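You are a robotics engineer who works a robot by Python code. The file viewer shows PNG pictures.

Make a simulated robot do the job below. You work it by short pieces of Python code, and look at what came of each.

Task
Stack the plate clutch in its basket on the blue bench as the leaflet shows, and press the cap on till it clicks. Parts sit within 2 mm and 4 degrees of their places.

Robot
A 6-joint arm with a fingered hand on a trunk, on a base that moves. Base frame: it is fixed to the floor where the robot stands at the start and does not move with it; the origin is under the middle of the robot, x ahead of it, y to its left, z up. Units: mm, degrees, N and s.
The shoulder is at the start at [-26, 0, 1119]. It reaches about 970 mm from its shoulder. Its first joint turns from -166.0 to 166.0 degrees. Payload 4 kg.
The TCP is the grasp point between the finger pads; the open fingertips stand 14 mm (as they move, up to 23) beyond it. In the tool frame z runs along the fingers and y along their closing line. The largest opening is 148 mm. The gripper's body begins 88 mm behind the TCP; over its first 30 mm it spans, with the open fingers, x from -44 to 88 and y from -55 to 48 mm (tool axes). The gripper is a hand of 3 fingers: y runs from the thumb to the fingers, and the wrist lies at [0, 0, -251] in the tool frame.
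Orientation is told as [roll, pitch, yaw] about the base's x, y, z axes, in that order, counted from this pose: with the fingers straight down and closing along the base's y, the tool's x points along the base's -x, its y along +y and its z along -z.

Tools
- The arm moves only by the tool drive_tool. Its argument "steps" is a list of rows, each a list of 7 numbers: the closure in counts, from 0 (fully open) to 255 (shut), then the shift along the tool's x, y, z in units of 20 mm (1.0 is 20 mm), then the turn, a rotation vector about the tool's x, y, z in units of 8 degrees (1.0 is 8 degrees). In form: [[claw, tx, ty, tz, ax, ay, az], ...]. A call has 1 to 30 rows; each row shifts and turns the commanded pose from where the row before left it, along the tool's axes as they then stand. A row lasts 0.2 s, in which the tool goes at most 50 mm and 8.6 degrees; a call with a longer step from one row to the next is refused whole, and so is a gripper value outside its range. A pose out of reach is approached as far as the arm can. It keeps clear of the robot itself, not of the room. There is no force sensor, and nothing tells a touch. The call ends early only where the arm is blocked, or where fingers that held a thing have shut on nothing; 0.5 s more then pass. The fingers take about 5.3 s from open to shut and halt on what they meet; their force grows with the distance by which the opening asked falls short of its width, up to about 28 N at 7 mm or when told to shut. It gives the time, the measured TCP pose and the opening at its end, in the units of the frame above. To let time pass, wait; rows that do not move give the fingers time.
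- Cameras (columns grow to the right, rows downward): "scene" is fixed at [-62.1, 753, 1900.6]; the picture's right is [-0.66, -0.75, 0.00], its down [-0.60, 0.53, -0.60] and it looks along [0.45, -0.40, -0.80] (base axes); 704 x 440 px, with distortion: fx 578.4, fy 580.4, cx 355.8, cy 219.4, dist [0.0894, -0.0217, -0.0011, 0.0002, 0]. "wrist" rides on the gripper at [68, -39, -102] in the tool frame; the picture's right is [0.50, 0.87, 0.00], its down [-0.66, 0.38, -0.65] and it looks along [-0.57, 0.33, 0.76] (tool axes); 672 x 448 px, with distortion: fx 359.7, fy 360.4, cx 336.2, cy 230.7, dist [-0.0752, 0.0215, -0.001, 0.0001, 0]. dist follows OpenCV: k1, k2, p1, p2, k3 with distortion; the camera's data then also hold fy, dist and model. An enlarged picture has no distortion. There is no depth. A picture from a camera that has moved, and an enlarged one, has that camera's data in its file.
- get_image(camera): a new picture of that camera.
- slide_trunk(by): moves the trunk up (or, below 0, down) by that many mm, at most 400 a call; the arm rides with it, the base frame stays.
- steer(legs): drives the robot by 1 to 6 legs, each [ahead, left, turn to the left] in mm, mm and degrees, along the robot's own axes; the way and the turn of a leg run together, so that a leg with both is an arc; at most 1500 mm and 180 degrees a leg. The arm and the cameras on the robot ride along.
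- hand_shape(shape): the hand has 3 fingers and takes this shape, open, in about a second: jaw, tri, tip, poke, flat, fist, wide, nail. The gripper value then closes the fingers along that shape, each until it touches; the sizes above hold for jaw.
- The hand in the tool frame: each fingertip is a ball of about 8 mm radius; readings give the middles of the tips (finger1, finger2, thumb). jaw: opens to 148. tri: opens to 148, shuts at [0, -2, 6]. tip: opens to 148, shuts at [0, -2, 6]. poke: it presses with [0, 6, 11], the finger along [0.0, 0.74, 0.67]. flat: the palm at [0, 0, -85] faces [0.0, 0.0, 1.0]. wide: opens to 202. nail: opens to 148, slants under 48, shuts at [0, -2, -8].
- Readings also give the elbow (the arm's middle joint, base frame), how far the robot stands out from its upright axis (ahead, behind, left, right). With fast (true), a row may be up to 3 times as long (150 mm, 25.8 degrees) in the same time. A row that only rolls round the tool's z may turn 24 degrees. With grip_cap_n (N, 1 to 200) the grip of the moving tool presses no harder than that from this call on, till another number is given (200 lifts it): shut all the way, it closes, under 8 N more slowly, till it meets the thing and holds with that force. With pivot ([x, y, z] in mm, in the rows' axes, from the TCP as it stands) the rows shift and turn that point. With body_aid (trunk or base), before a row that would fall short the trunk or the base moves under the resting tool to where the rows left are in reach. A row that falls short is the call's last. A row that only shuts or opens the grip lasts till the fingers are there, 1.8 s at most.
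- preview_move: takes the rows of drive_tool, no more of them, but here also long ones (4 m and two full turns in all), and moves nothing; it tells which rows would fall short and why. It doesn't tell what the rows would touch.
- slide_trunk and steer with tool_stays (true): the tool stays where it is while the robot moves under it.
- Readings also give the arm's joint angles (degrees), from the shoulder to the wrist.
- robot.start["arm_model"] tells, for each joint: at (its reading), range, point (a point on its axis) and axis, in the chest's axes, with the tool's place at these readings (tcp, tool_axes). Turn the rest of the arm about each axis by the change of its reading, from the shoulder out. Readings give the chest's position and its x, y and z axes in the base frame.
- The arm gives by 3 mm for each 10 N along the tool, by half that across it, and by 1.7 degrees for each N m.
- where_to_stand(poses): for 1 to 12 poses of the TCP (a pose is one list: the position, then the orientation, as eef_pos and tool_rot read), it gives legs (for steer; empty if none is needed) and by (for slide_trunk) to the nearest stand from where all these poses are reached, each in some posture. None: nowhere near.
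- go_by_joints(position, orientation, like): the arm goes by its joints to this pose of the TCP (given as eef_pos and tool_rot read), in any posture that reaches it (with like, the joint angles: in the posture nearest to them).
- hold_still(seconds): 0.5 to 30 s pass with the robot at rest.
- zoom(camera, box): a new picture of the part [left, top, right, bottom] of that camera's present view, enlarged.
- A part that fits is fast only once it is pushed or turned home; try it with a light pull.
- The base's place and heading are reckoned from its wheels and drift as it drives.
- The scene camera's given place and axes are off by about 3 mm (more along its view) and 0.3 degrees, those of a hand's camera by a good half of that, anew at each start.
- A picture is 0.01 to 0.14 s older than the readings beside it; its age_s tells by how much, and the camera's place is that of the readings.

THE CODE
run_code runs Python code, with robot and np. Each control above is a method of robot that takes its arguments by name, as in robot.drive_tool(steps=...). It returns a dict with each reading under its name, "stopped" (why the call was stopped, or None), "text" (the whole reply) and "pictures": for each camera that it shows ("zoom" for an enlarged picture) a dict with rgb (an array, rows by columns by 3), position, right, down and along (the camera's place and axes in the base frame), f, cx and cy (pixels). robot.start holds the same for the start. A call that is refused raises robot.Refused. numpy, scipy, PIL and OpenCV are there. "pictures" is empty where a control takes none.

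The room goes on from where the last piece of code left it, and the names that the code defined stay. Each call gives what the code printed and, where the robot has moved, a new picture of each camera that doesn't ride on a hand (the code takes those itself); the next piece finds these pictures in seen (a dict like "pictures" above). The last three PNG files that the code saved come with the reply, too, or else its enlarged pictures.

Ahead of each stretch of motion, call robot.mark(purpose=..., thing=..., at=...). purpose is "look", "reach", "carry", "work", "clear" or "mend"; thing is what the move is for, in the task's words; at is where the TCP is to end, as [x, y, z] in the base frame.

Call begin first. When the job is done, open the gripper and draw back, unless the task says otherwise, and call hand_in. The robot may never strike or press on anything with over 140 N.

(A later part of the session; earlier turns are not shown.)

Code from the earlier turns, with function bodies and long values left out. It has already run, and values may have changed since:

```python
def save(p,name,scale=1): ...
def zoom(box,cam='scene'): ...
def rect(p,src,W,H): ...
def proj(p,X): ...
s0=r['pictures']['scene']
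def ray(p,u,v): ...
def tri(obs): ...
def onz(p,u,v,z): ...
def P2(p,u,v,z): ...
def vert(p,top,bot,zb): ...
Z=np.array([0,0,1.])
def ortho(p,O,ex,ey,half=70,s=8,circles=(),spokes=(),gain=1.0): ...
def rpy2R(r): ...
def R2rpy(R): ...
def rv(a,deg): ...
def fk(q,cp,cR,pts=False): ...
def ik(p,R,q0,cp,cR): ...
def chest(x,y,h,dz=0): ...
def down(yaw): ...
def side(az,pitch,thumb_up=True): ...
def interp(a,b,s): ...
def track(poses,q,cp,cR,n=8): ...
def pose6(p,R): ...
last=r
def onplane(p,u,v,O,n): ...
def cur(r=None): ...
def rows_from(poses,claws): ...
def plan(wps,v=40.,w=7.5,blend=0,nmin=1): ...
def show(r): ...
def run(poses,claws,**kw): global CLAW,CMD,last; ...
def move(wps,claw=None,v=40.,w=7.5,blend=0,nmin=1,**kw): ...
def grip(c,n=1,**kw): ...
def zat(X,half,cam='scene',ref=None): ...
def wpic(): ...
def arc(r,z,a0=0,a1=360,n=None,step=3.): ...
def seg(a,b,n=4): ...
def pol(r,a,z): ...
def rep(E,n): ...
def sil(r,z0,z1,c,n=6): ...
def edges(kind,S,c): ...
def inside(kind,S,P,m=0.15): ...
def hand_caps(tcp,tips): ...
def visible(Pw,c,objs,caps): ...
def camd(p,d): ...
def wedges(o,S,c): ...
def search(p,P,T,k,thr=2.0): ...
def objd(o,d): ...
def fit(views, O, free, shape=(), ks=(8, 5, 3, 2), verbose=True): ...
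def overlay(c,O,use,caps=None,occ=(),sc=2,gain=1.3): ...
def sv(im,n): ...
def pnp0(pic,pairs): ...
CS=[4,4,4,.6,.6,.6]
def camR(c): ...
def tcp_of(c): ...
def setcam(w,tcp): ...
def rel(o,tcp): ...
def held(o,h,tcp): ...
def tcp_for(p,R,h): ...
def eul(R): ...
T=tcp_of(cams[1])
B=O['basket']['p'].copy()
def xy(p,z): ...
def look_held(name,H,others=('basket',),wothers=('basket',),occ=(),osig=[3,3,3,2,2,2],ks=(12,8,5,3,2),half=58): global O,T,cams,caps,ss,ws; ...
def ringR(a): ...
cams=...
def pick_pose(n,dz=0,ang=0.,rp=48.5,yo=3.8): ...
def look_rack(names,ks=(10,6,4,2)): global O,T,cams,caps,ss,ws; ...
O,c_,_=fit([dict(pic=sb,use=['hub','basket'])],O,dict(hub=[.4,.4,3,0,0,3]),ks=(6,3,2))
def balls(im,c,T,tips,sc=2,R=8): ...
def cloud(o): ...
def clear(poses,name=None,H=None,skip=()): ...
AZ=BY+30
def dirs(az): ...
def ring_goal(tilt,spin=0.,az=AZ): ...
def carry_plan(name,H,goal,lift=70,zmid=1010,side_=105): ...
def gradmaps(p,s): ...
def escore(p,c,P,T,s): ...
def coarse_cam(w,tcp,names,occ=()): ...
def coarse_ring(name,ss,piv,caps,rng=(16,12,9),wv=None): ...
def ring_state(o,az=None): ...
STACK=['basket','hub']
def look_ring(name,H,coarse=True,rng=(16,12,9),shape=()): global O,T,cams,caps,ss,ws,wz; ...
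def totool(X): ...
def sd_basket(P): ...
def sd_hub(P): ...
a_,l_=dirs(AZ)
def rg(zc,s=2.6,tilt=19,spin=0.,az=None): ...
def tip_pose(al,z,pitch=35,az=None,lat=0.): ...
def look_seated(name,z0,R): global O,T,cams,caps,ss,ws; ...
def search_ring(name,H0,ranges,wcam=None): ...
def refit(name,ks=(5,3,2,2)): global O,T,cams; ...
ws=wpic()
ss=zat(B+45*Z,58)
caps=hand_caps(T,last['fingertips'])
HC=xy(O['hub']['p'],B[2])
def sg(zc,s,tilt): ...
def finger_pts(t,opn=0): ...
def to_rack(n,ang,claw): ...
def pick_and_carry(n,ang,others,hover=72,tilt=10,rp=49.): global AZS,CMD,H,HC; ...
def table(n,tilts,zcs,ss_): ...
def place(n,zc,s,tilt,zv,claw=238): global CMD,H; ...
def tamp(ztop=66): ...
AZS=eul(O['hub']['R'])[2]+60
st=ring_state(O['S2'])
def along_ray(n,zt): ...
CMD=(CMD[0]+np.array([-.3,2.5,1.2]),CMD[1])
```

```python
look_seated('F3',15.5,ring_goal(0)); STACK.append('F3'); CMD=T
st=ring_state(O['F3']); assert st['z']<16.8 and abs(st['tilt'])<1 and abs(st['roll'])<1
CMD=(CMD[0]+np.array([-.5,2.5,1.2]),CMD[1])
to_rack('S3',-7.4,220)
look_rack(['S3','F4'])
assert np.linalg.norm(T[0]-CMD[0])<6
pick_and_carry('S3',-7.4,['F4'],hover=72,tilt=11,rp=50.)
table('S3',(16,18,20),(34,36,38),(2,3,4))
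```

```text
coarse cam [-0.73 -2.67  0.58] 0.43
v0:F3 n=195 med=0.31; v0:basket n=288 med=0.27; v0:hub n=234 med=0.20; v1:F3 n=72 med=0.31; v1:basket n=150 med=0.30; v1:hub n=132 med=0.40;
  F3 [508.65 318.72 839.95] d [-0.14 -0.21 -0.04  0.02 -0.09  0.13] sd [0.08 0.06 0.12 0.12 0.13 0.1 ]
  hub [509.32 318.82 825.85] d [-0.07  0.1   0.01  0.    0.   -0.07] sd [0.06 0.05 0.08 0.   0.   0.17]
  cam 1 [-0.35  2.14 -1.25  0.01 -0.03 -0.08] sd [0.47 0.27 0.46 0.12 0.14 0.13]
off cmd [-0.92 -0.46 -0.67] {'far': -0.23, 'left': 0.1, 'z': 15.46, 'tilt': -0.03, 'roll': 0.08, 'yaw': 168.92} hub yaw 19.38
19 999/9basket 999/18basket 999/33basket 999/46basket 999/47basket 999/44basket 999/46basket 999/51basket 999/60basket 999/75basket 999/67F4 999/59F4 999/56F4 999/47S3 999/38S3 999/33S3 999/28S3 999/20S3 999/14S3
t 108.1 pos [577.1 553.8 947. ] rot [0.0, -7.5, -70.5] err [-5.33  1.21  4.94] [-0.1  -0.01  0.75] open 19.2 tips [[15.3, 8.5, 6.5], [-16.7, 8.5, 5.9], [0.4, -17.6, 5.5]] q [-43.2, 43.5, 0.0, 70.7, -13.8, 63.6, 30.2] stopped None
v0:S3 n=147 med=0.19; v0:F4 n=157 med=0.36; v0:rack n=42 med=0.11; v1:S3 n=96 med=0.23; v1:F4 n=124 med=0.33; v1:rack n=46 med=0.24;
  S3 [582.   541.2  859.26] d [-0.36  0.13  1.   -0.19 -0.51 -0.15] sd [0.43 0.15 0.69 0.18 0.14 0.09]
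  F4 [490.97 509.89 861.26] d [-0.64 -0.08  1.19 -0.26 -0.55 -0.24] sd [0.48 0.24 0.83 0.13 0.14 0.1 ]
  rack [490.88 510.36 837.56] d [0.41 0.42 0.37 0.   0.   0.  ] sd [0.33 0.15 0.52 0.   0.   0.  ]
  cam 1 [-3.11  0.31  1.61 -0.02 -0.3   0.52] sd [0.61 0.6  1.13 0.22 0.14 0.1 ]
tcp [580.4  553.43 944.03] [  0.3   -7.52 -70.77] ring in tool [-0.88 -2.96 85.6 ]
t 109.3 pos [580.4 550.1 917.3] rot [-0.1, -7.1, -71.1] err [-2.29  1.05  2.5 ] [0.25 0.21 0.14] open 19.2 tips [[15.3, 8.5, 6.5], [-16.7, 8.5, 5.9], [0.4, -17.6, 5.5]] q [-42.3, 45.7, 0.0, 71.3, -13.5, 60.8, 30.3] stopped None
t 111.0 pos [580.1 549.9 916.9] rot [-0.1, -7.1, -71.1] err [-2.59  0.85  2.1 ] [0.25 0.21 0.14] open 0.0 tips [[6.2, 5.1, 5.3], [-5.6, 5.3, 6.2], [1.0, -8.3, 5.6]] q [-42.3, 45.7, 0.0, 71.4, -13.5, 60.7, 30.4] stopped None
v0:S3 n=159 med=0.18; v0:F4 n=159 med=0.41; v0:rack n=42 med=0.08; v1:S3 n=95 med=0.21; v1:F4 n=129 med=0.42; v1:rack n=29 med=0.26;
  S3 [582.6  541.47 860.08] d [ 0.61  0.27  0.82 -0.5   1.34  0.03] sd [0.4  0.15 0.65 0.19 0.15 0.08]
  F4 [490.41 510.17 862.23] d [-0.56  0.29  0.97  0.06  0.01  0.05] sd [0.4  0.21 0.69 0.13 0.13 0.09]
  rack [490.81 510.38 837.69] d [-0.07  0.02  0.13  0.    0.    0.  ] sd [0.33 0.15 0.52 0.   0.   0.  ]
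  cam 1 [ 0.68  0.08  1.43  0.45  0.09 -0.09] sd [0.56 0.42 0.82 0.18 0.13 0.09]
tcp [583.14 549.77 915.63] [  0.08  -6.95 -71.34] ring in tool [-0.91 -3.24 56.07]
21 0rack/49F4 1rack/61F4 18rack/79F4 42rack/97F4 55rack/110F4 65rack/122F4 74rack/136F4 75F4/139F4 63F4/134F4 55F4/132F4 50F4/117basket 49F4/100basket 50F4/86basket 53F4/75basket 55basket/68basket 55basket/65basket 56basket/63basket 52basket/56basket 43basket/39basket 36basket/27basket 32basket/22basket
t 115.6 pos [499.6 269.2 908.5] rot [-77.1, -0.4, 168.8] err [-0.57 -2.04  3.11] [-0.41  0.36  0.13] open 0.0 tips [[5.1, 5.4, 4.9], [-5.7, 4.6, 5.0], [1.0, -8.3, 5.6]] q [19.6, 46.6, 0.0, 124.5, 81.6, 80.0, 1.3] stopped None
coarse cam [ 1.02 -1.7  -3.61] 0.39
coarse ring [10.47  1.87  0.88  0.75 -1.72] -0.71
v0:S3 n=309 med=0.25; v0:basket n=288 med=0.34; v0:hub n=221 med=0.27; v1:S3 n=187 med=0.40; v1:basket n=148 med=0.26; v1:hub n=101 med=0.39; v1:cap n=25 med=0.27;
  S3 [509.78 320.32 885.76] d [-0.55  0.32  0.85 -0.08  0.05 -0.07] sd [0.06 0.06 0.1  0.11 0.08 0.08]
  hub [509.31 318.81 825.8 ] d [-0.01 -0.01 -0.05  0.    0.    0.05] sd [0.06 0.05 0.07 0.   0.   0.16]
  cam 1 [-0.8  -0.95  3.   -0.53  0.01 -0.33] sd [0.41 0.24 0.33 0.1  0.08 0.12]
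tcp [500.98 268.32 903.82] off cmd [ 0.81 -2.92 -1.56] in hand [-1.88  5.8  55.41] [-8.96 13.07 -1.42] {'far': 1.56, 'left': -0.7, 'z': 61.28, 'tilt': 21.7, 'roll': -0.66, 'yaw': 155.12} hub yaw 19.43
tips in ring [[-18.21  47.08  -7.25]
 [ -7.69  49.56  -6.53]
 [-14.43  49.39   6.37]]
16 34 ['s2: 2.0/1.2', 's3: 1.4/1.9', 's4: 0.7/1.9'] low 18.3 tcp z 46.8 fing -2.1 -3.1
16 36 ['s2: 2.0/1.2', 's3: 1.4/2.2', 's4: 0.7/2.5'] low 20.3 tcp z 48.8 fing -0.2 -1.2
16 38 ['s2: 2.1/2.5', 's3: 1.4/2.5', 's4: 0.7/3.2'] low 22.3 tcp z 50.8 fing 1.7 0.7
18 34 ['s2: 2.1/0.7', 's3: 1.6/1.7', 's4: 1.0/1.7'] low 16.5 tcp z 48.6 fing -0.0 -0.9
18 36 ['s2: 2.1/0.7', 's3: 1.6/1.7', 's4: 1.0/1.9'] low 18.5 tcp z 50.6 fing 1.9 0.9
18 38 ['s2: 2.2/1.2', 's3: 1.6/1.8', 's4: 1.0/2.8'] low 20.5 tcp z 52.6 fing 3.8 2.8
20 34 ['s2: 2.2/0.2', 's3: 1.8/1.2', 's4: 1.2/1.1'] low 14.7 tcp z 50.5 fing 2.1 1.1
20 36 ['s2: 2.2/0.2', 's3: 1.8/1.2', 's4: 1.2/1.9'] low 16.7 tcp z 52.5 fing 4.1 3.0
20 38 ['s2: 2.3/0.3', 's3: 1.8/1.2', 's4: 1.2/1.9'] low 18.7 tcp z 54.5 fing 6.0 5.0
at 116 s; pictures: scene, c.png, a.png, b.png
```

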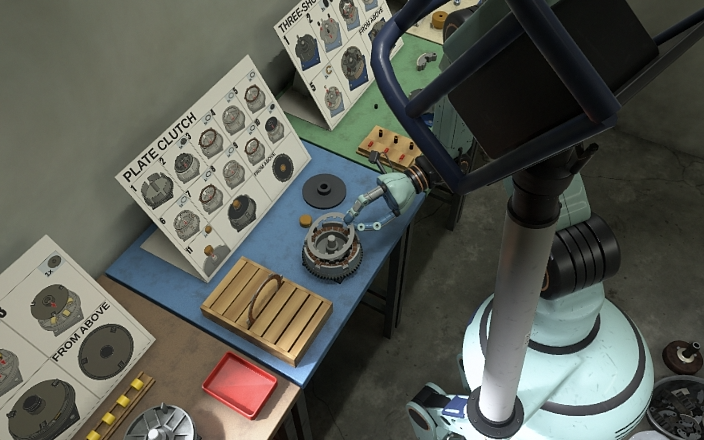

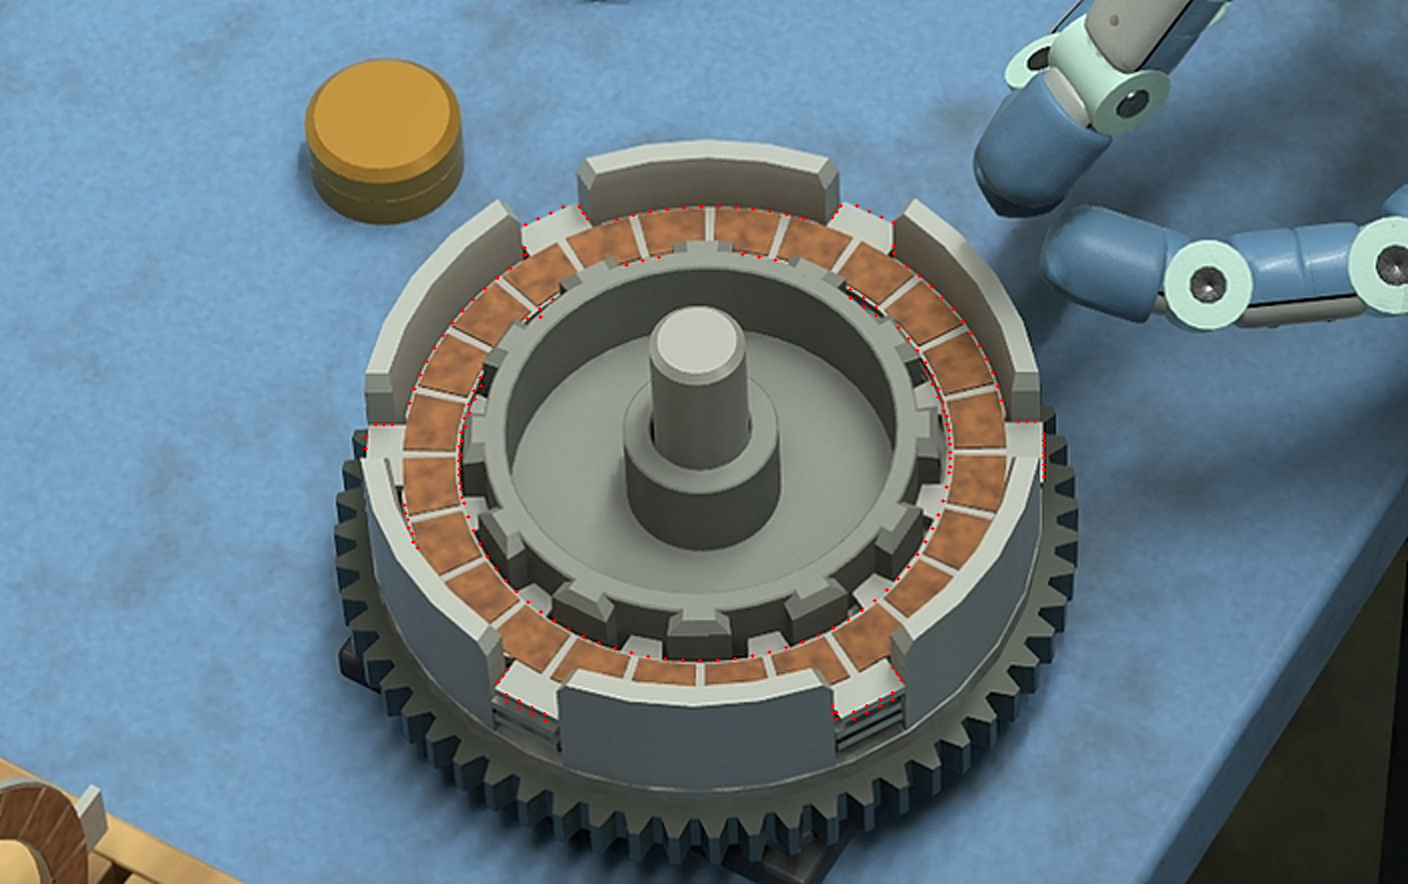

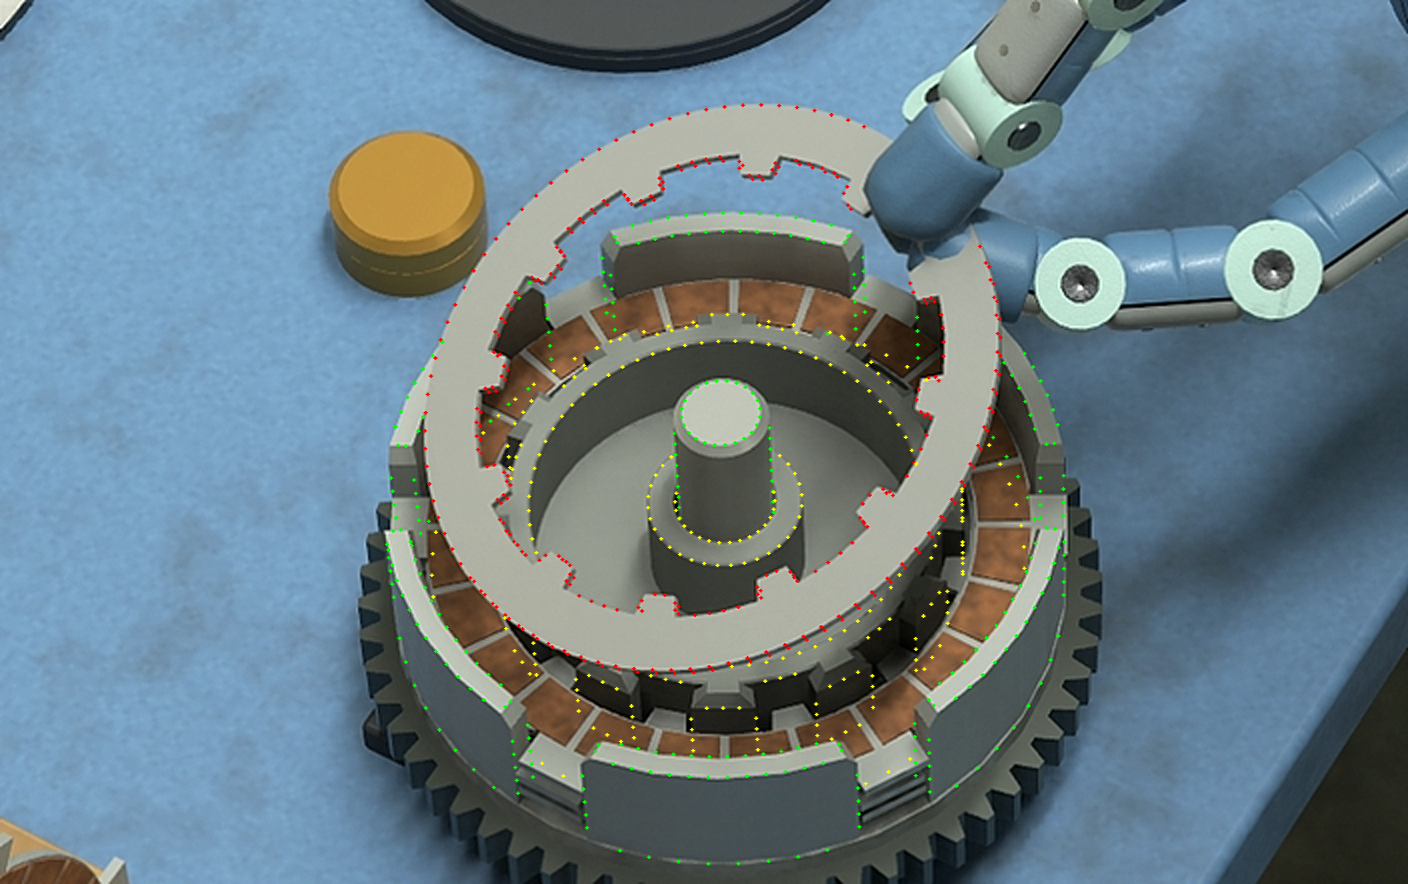

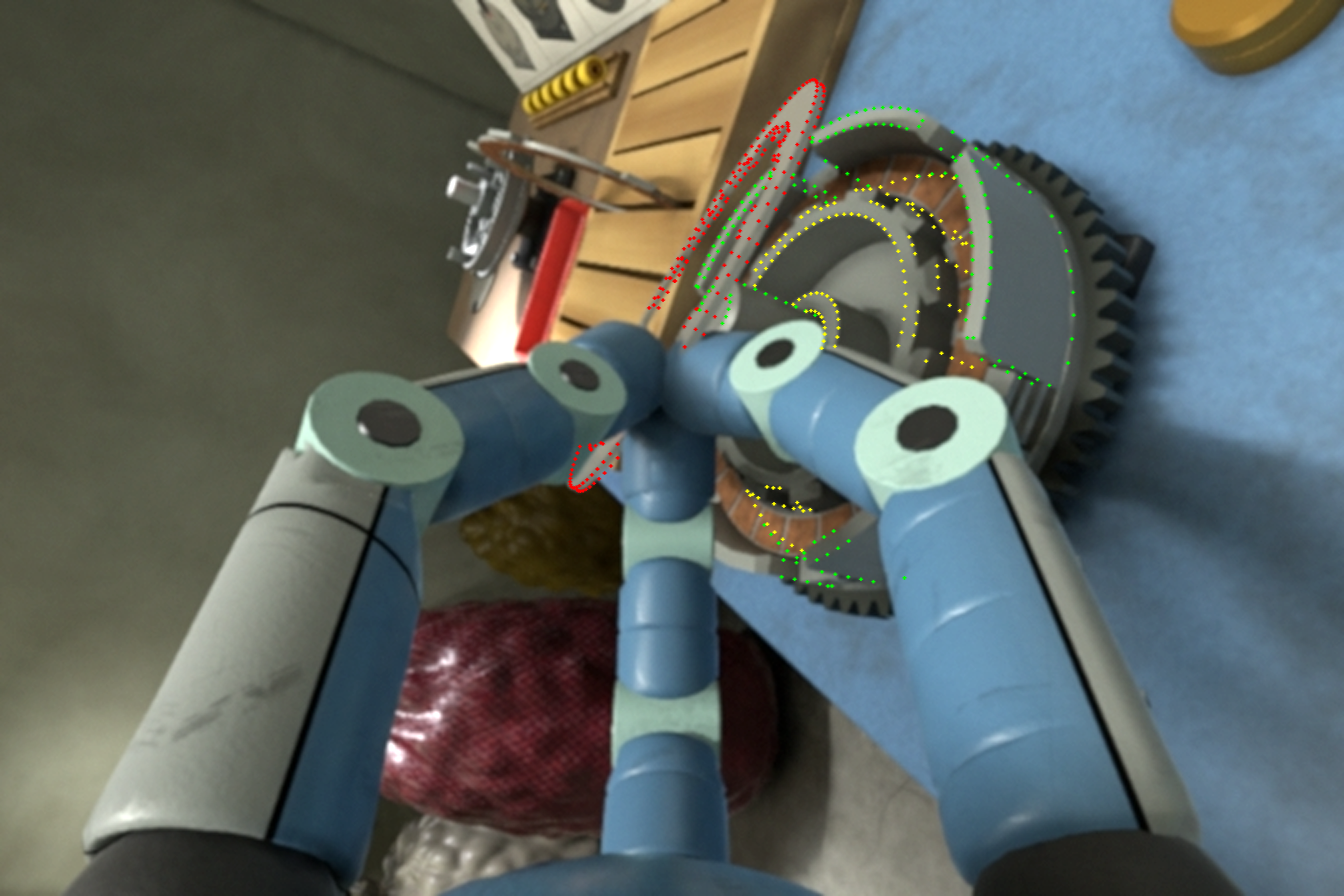

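```python
AZS=eul(O['hub']['R'])[2]+60
place('S3',35.7,2.7,18.3,48,claw=236)
```

```text
t 116.9 pos [497.3 269.8 880.7] rot [-80.7, 1.1, 168.4] err [-2.74  1.15  5.59] [ 0.21 -0.12  0.6 ] open 0.0 tips [[5.1, 5.4, 4.9], [-5.7, 4.6, 5.0], [1.0, -8.3, 5.6]] q [19.9, 53.6, 0.0, 121.6, 82.6, 83.0, -4.1] stopped None
coarse cam [-0.47  0.25  0.85] 0.38
coarse ring [-0.03  0.36  0.03  0.26  0.27] -0.72
v0:S3 n=308 med=0.26; v0:basket n=239 med=0.35; v0:hub n=203 med=0.26; v1:S3 n=167 med=0.39; v1:basket n=144 med=0.27; v1:hub n=87 med=0.49; v1:cap n=9 med=0.21;
  S3 [509.06 321.59 860.45] d [ 0.07 -0.06 -0.37  0.01  0.14 -0.07] sd [0.06 0.05 0.09 0.11 0.09 0.08]
  hub [509.32 318.85 825.8 ] d [ 0.01  0.05 -0.    0.    0.   -1.01] sd [0.06 0.05 0.07 0.   0.   0.37]
  cam 1 [-0.07 -0.69 -0.25  0.07 -0.16  0.16] sd [0.45 0.22 0.32 0.1  0.08 0.15]
tcp [499.36 268.15 875.71] off cmd [-0.68 -0.5   0.6 ] in hand [-1.97  6.12 56.05] [-9.15 13.16 -1.49] {'far': 2.66, 'left': 0.26, 'z': 35.96, 'tilt': 18.38, 'roll': 0.4, 'yaw': 154.47} hub yaw 18.42
t 118.2 pos [497.4 269.7 881. ] rot [-80.7, 1.1, 168.3] err [-1.96  1.55  5.29] [0.14 0.04 0.34] open 11.6 tips [[10.9, 6.3, 5.3], [-11.5, 6.6, 5.6], [0.1, -14.3, 5.6]] q [19.9, 53.5, 0.0, 121.7, 82.6, 83.0, -4.0] stopped None
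t 119.7 pos [493.2 242.6 879. ] rot [-80.7, 1.1, 168.3] err [-0.72  1.91  3.29] [0.14 0.04 0.34] open 11.7 tips [[11.9, 6.8, 6.1], [-11.5, 6.6, 5.6], [0.1, -14.3, 5.6]] q [23.9, 54.0, 0.0, 120.6, 78.6, 83.5, -3.4] stopped None
at 120 s; pictures: scene, a.png, b.png, c.png
```

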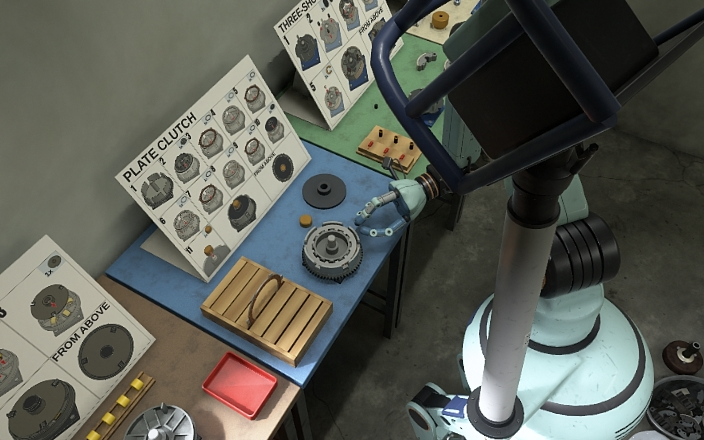

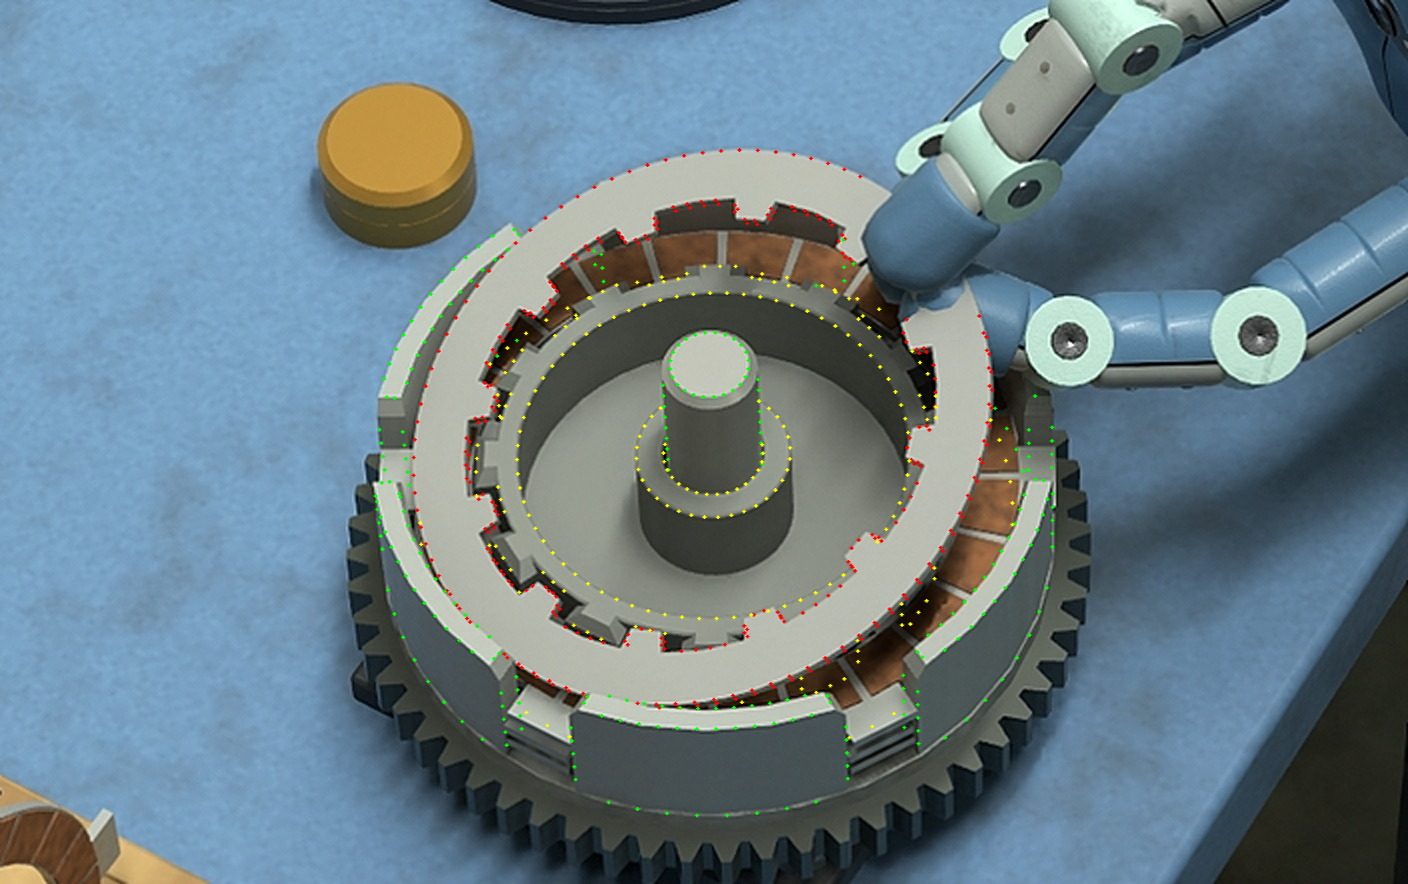

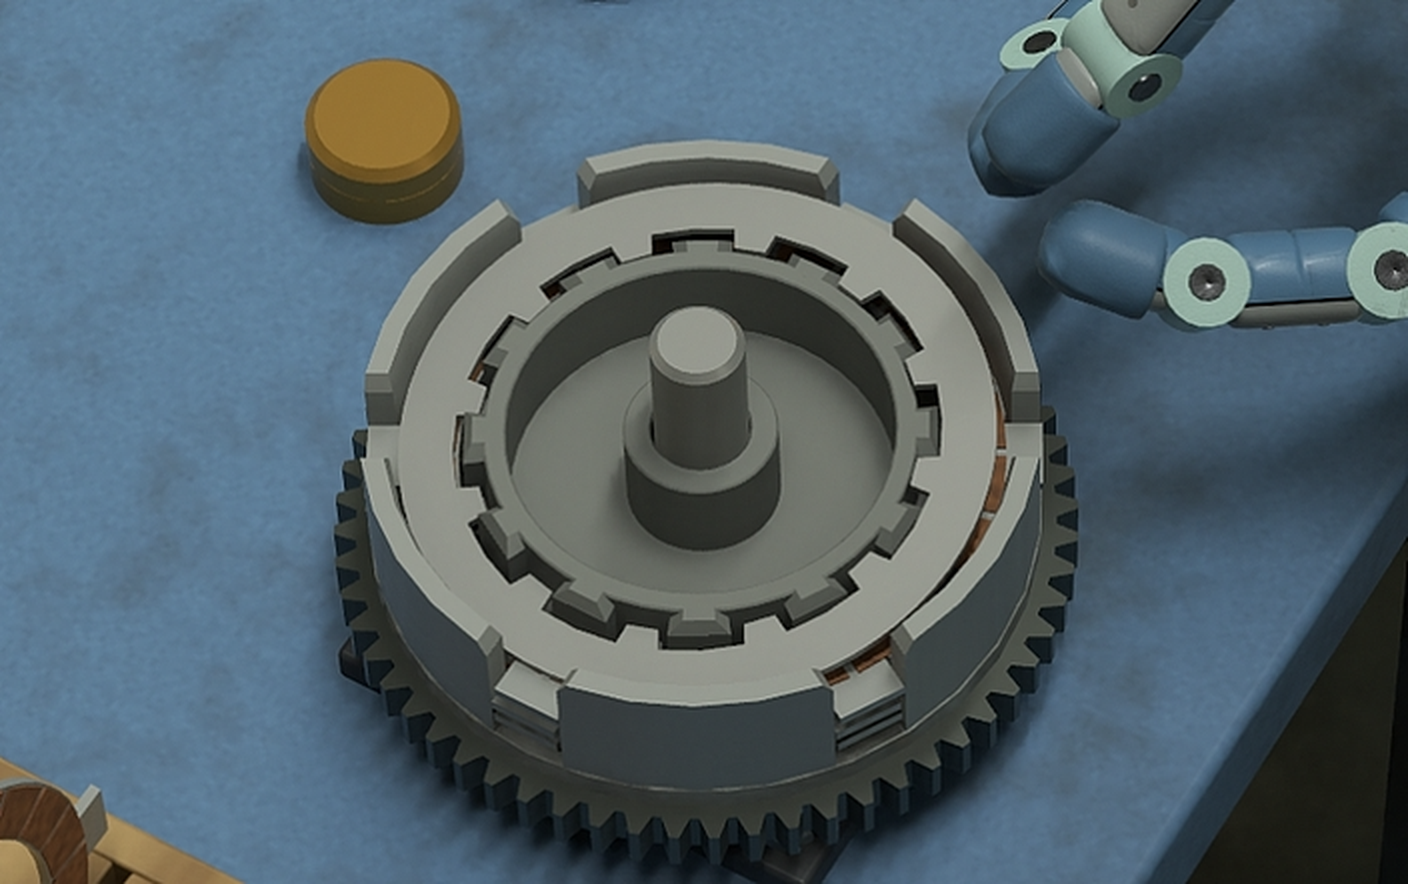

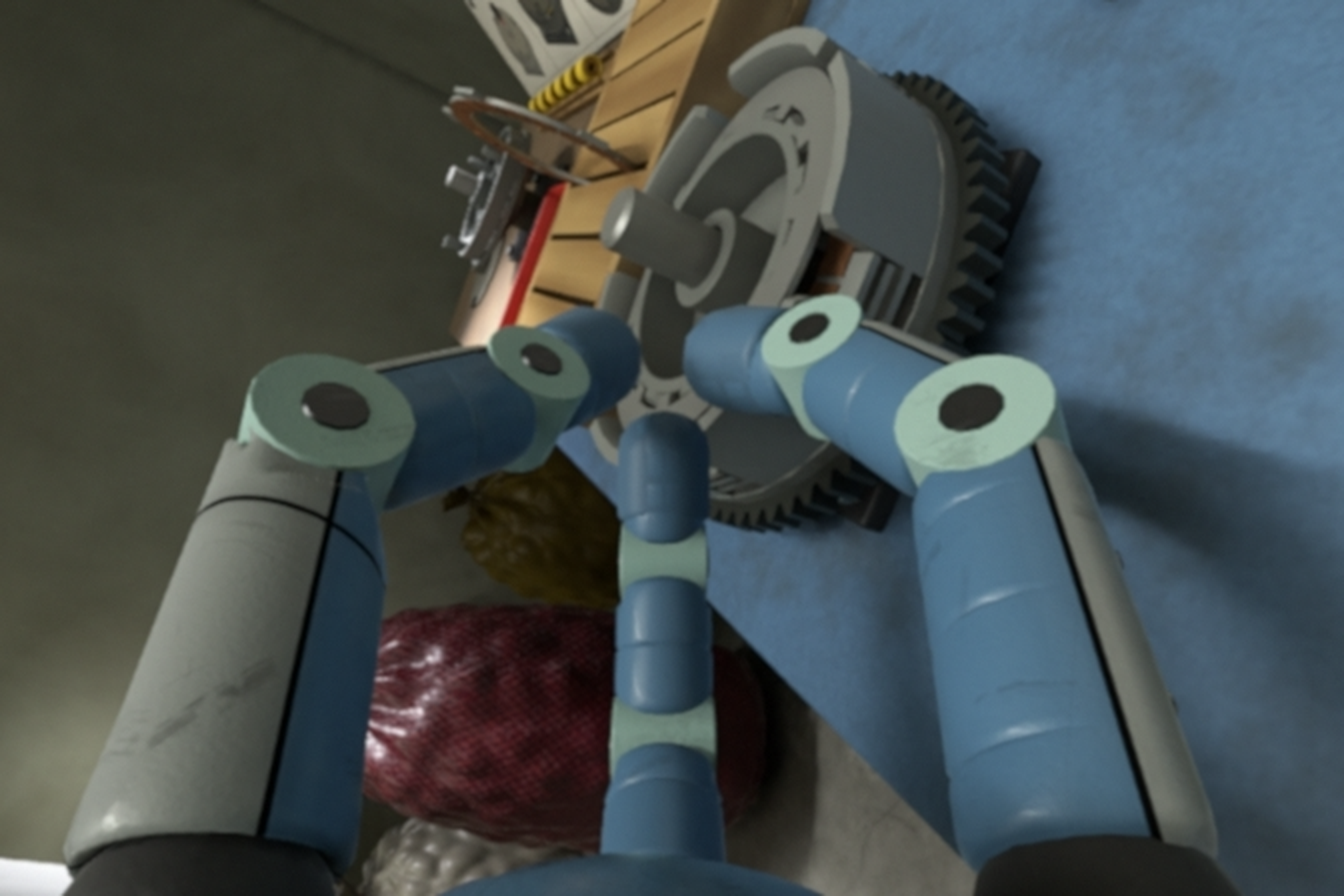

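```python
O['hub']=dict(O['hub'],R=rv(Z,19.45))
def fit_lying(name,p0,R0,occ,ks=(7,5,3,2)):
    global O,T,cams,caps,ws,ss
    ws=wpic(); O[name]=dict(O[name],p=p0,R=R0); T=coarse_cam(ws,CMD,['basket','hub'],occ); ss=zat(B+20*Z,58); caps=hand_caps(T,last['fingertips'])
    vs=[dict(pic=ss,use=[name,'basket','hub'],occ=occ,caps=caps),dict(pic=setcam(ws,T),use=[name,'basket','hub'],occ=occ,caps=caps,sig=CS)]
    O,cams,S=fit(vs,O,{name:[1.5,1.5,2,2,2,3],'hub':[.2,.2,.2,0,0,1]},ks=ks)
    T=tcp_of(cams[1]); print('off cmd',T[0]-CMD[0],{k:float(v) for k,v in ring_state(O[name]).items()},'hub',{k:float(v) for k,v in ring_state(O['hub']).items()})
    sv(overlay(cams[0],O,[name],caps,['basket','hub']),'a.png'); sv(overlay(cams[1],O,[name],caps,['basket','hub']),'b.png')
fit_lying('S3',HC+21.5*Z+1.3*a_,ring_goal(4.2,-14,AZS),['F3'])
o=O['S3']; sv(ortho(ss,o['p']+o['R'][:,2]*.8,o['R']@rv(Z,15)[:,0],o['R']@rv(Z,15)[:,1],half=64,s=9,gain=1.3),'c.png')
```

```text
coarse cam [ 0.48 -0.25 -0.84] 0.44
v0:S3 n=295 med=0.32; v0:basket n=274 med=0.25; v0:hub n=210 med=0.26; v1:S3 n=97 med=0.30; v1:basket n=158 med=0.25; v1:hub n=111 med=0.52;
  S3 [509.29 319.65 846.24] d [-0.28 -0.44  0.25 -0.55 -1.34  0.46] sd [0.07 0.06 0.12 0.13 0.12 0.09]
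  hub [509.2  318.89 825.91] d [-0.12  0.04  0.11  0.    0.    0.08] sd [0.07 0.06 0.1  0.   0.   0.27]
  cam 1 [-0.21  0.36  0.08  0.01  0.11 -0.09] sd [0.55 0.28 0.46 0.12 0.13 0.16]
off cmd [ 0.32  0.19 -0.67] {'far': 0.8, 'left': -0.34, 'z': 21.75, 'tilt': 4.47, 'roll': 1.5, 'yaw': 155.83} hub {'far': 0.04, 'left': -0.41, 'z': 1.42, 'tilt': 0.0, 'roll': 0.0, 'yaw': 19.53}
at 120 s; pictures: a.png, b.png, c.png
```

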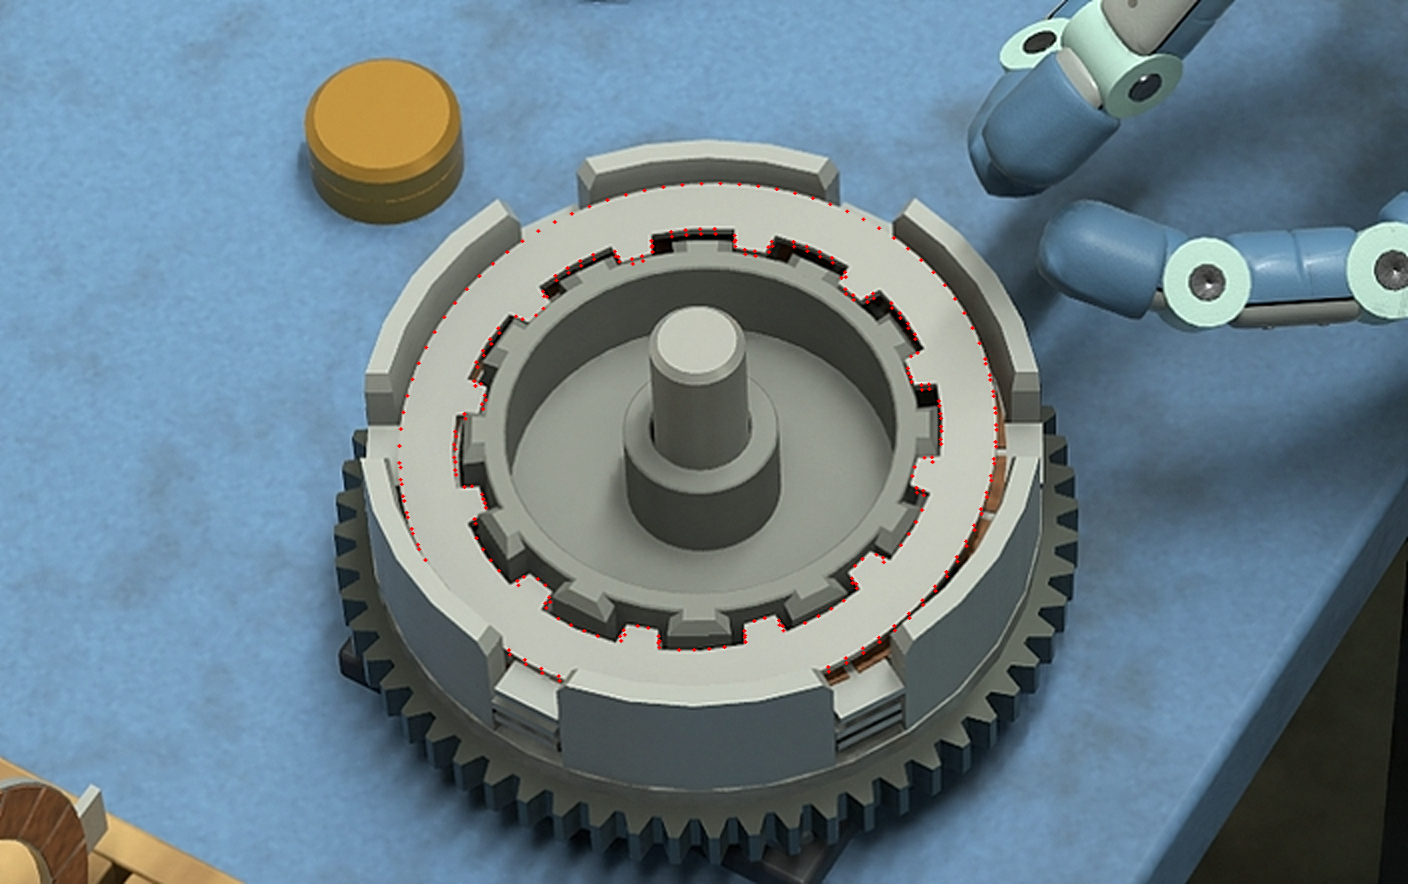

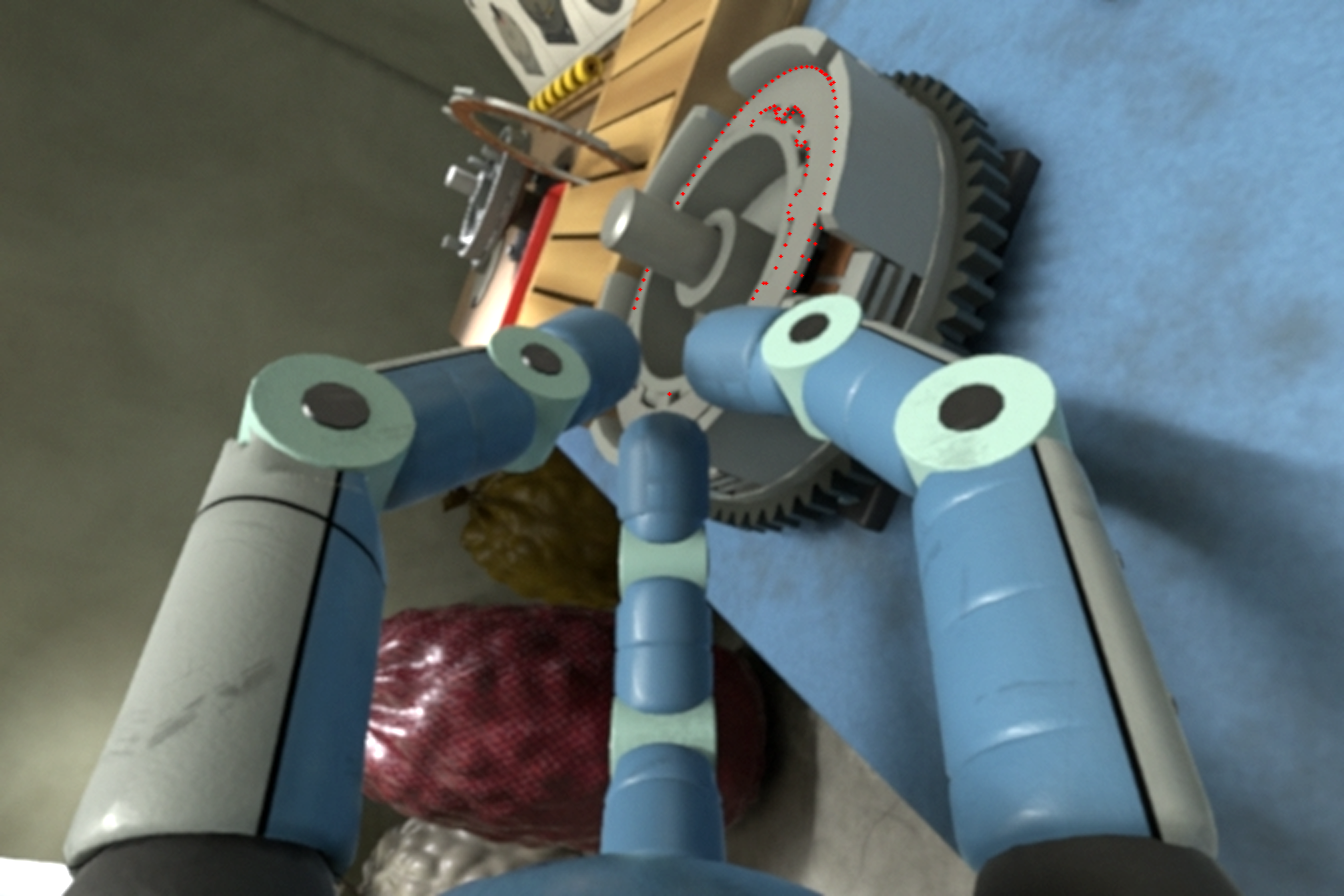

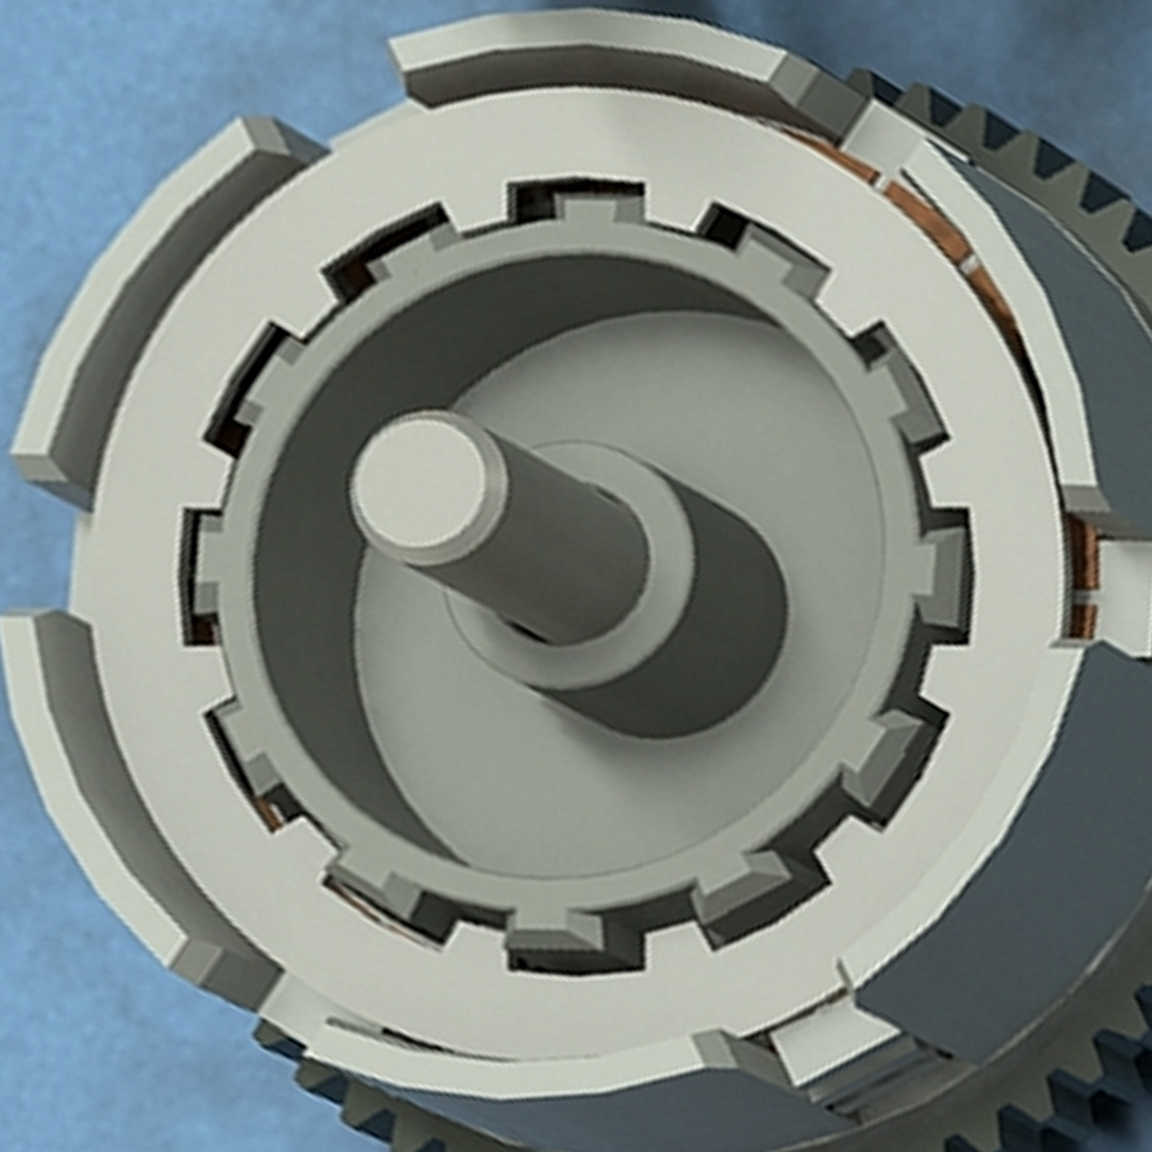

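```python
CMD=T
def sd_shaft(P):
    Q=P-B; D=np.c_[np.hypot(Q[:,0],Q[:,1])-8.5,Q[:,2]-52.3]; return np.where(D.max(1)>0,np.linalg.norm(np.maximum(D,0),axis=1),D.max(1))
for pitch in (55,62,70):
    for al,z in [(-42,48),(-42,42),(-45,34),(-48.5,33)]:
        t=tip_pose(al,z,pitch,AZ+8); P=finger_pts(t); tips=(np.array(last['fingertips'])@t[1].T+t[0]-O['S3']['p'])@O['S3']['R']
        print(pitch,al,z,'wall',(sd_basket(P).min()-9).round(1),'shaft',(sd_shaft(P).min()-9).round(1),'tips r',np.hypot(tips[:2,0],tips[:2,1]),'h',tips[:2,2])
```

```text
55 -42 48 wall 14.8 shaft 9.1 tips r [45.75 45.86] h [22.84 23.7 ]
55 -42 42 wall 9.5 shaft 7.1 tips r [45.25 45.41] h [16.86 17.72]
55 -45 34 wall 1.1 shaft 9.1 tips r [47.49 47.71] h [8.64 9.51]
55 -48.5 33 wall -1.3 shaft 12.4 tips r [50.8  51.02] h [7.36 8.23]
62 -42 48 wall 15.0 shaft 6.8 tips r [45.71 45.76] h [22.77 23.65]
62 -42 42 wall 10.1 shaft 5.1 tips r [45.22 45.32] h [16.79 17.67]
62 -45 34 wall 1.8 shaft 6.1 tips r [47.46 47.61] h [8.57 9.46]
62 -48.5 33 wall -1.0 shaft 9.2 tips r [50.77 50.93] h [7.3  8.18]
70 -42 48 wall 14.9 shaft 4.7 tips r [45.69 45.66] h [22.69 23.58]
70 -42 42 wall 10.5 shaft 2.3 tips r [45.19 45.22] h [16.71 17.6 ]
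70 -45 34 wall 2.6 shaft 2.0 tips r [47.43 47.52] h [8.49 9.39]
70 -48.5 33 wall -0.7 shaft 4.9 tips r [50.74 50.83] h [7.22 8.11]
at 120 s; pictures: none, as the robot has not moved
```

```python
tp=lambda al,z,p=62: tip_pose(al,z,p,AZ+8)
robot.mark(purpose='work',thing='steel plate',at=[float(x) for x in tp(-46.5,32.6)[0].round()])
poses=plan([tip_pose(-62,56,35,AZ+4),tp(-42,48,58),tp(-41.5,41)],v=14,w=8.3,blend=.6)
print([ (round(sd_basket(finger_pts(t)).min()-9),round(sd_shaft(finger_pts(t)).min()-9)) for t in poses])
run(poses,[236]*(len(poses)-1))
fit_lying('S3',O['S3']['p'],O['S3']['R'],['F3'],ks=(5,3,2)); CMD=T
assert np.linalg.norm(T[0]-tp(-41.5,41)[0])<4
move([tp(-43,33.5),tp(-46.8,32.6)],v=2.6)
fit_lying('S3',HC+18*Z,ring_goal(0,-14,AZS),['F3']); save(ss,'c.png',2)
```

```text
[(11, 55), (11, 53), (12, 48), (14, 43), (17, 38), (16, 31), (14, 21), (14, 12), (12, 6), (10, 4)]
t 122.0 pos [504.6 284.  879. ] rot [-28.3, -0.3, 177.2] err [-2.08  2.79  4.74] [0.32 0.28 0.41] open 11.6 tips [[12.8, 6.2, 6.4], [-11.5, 6.6, 5.6], [0.1, -14.3, 5.6]] q [-0.4, 25.7, 0.0, 125.8, 58.6, 33.6, 40.0] stopped None
coarse cam [-0.02 -0.01  2.45] 0.37
v0:S3 n=230 med=0.35; v0:basket n=235 med=0.28; v0:hub n=189 med=0.24; v1:S3 n=150 med=0.51; v1:basket n=126 med=0.28; v1:hub n=115 med=0.30;
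  S3 [509.18 319.75 846.45] d [-0.11  0.1   0.21  0.1   0.04  0.  ] sd [0.06 0.06 0.11 0.17 0.12 0.09]
  hub [509.25 318.85 825.76] d [ 0.06 -0.04 -0.15  0.    0.   -0.1 ] sd [0.06 0.05 0.1  0.   0.   0.28]
  cam 1 [-0.2   0.33 -1.05  0.03 -0.06  0.18] sd [0.44 0.4  0.41 0.17 0.18 0.12]
off cmd [-0.16  0.16  1.34] {'far': 0.88, 'left': -0.22, 'z': 21.96, 'tilt': 4.38, 'roll': 1.44, 'yaw': 155.84} hub {'far': 0.01, 'left': -0.47, 'z': 1.27, 'tilt': 0.0, 'roll': 0.0, 'yaw': 19.44}
t 123.7 pos [504.2 278.8 869.6] rot [-28.4, -0.4, 177.2] err [-2.18  2.88  3.74] [0.42 0.38 0.41] open 11.1 tips [[12.6, 6.7, 6.0], [-11.5, 6.6, 5.6], [0.1, -14.3, 5.6]] q [0.3, 27.1, 0.0, 125.7, 60.1, 33.3, 37.5] stopped None
coarse cam [-0.46  0.79  0.41] 0.39
v0:S3 n=167 med=0.28; v0:basket n=239 med=0.29; v0:hub n=198 med=0.22; v1:S3 n=120 med=0.47; v1:basket n=129 med=0.30; v1:hub n=120 med=0.32;
  S3 [508.71 319.63 842.18] d [-0.61  0.82 -0.31 -0.08 -0.43 -0.04] sd [0.06 0.06 0.11 0.17 0.15 0.11]
  hub [509.25 318.86 825.76] d [-0.    0.01  0.    0.    0.    0.  ] sd [0.05 0.05 0.08 0.   0.   0.19]
  cam 1 [ 0.22 -0.27 -0.57  0.16  0.02  0.2 ] sd [0.38 0.32 0.39 0.14 0.16 0.12]
off cmd [-0.34  0.59 -0.09] {'far': 0.67, 'left': 0.22, 'z': 17.69, 'tilt': -0.0, 'roll': 0.44, 'yaw': 155.39} hub {'far': 0.02, 'left': -0.46, 'z': 1.28, 'tilt': 0.0, 'roll': 0.0, 'yaw': 19.44}
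at 124 s; pictures: scene, a.png, b.png, c.png
```

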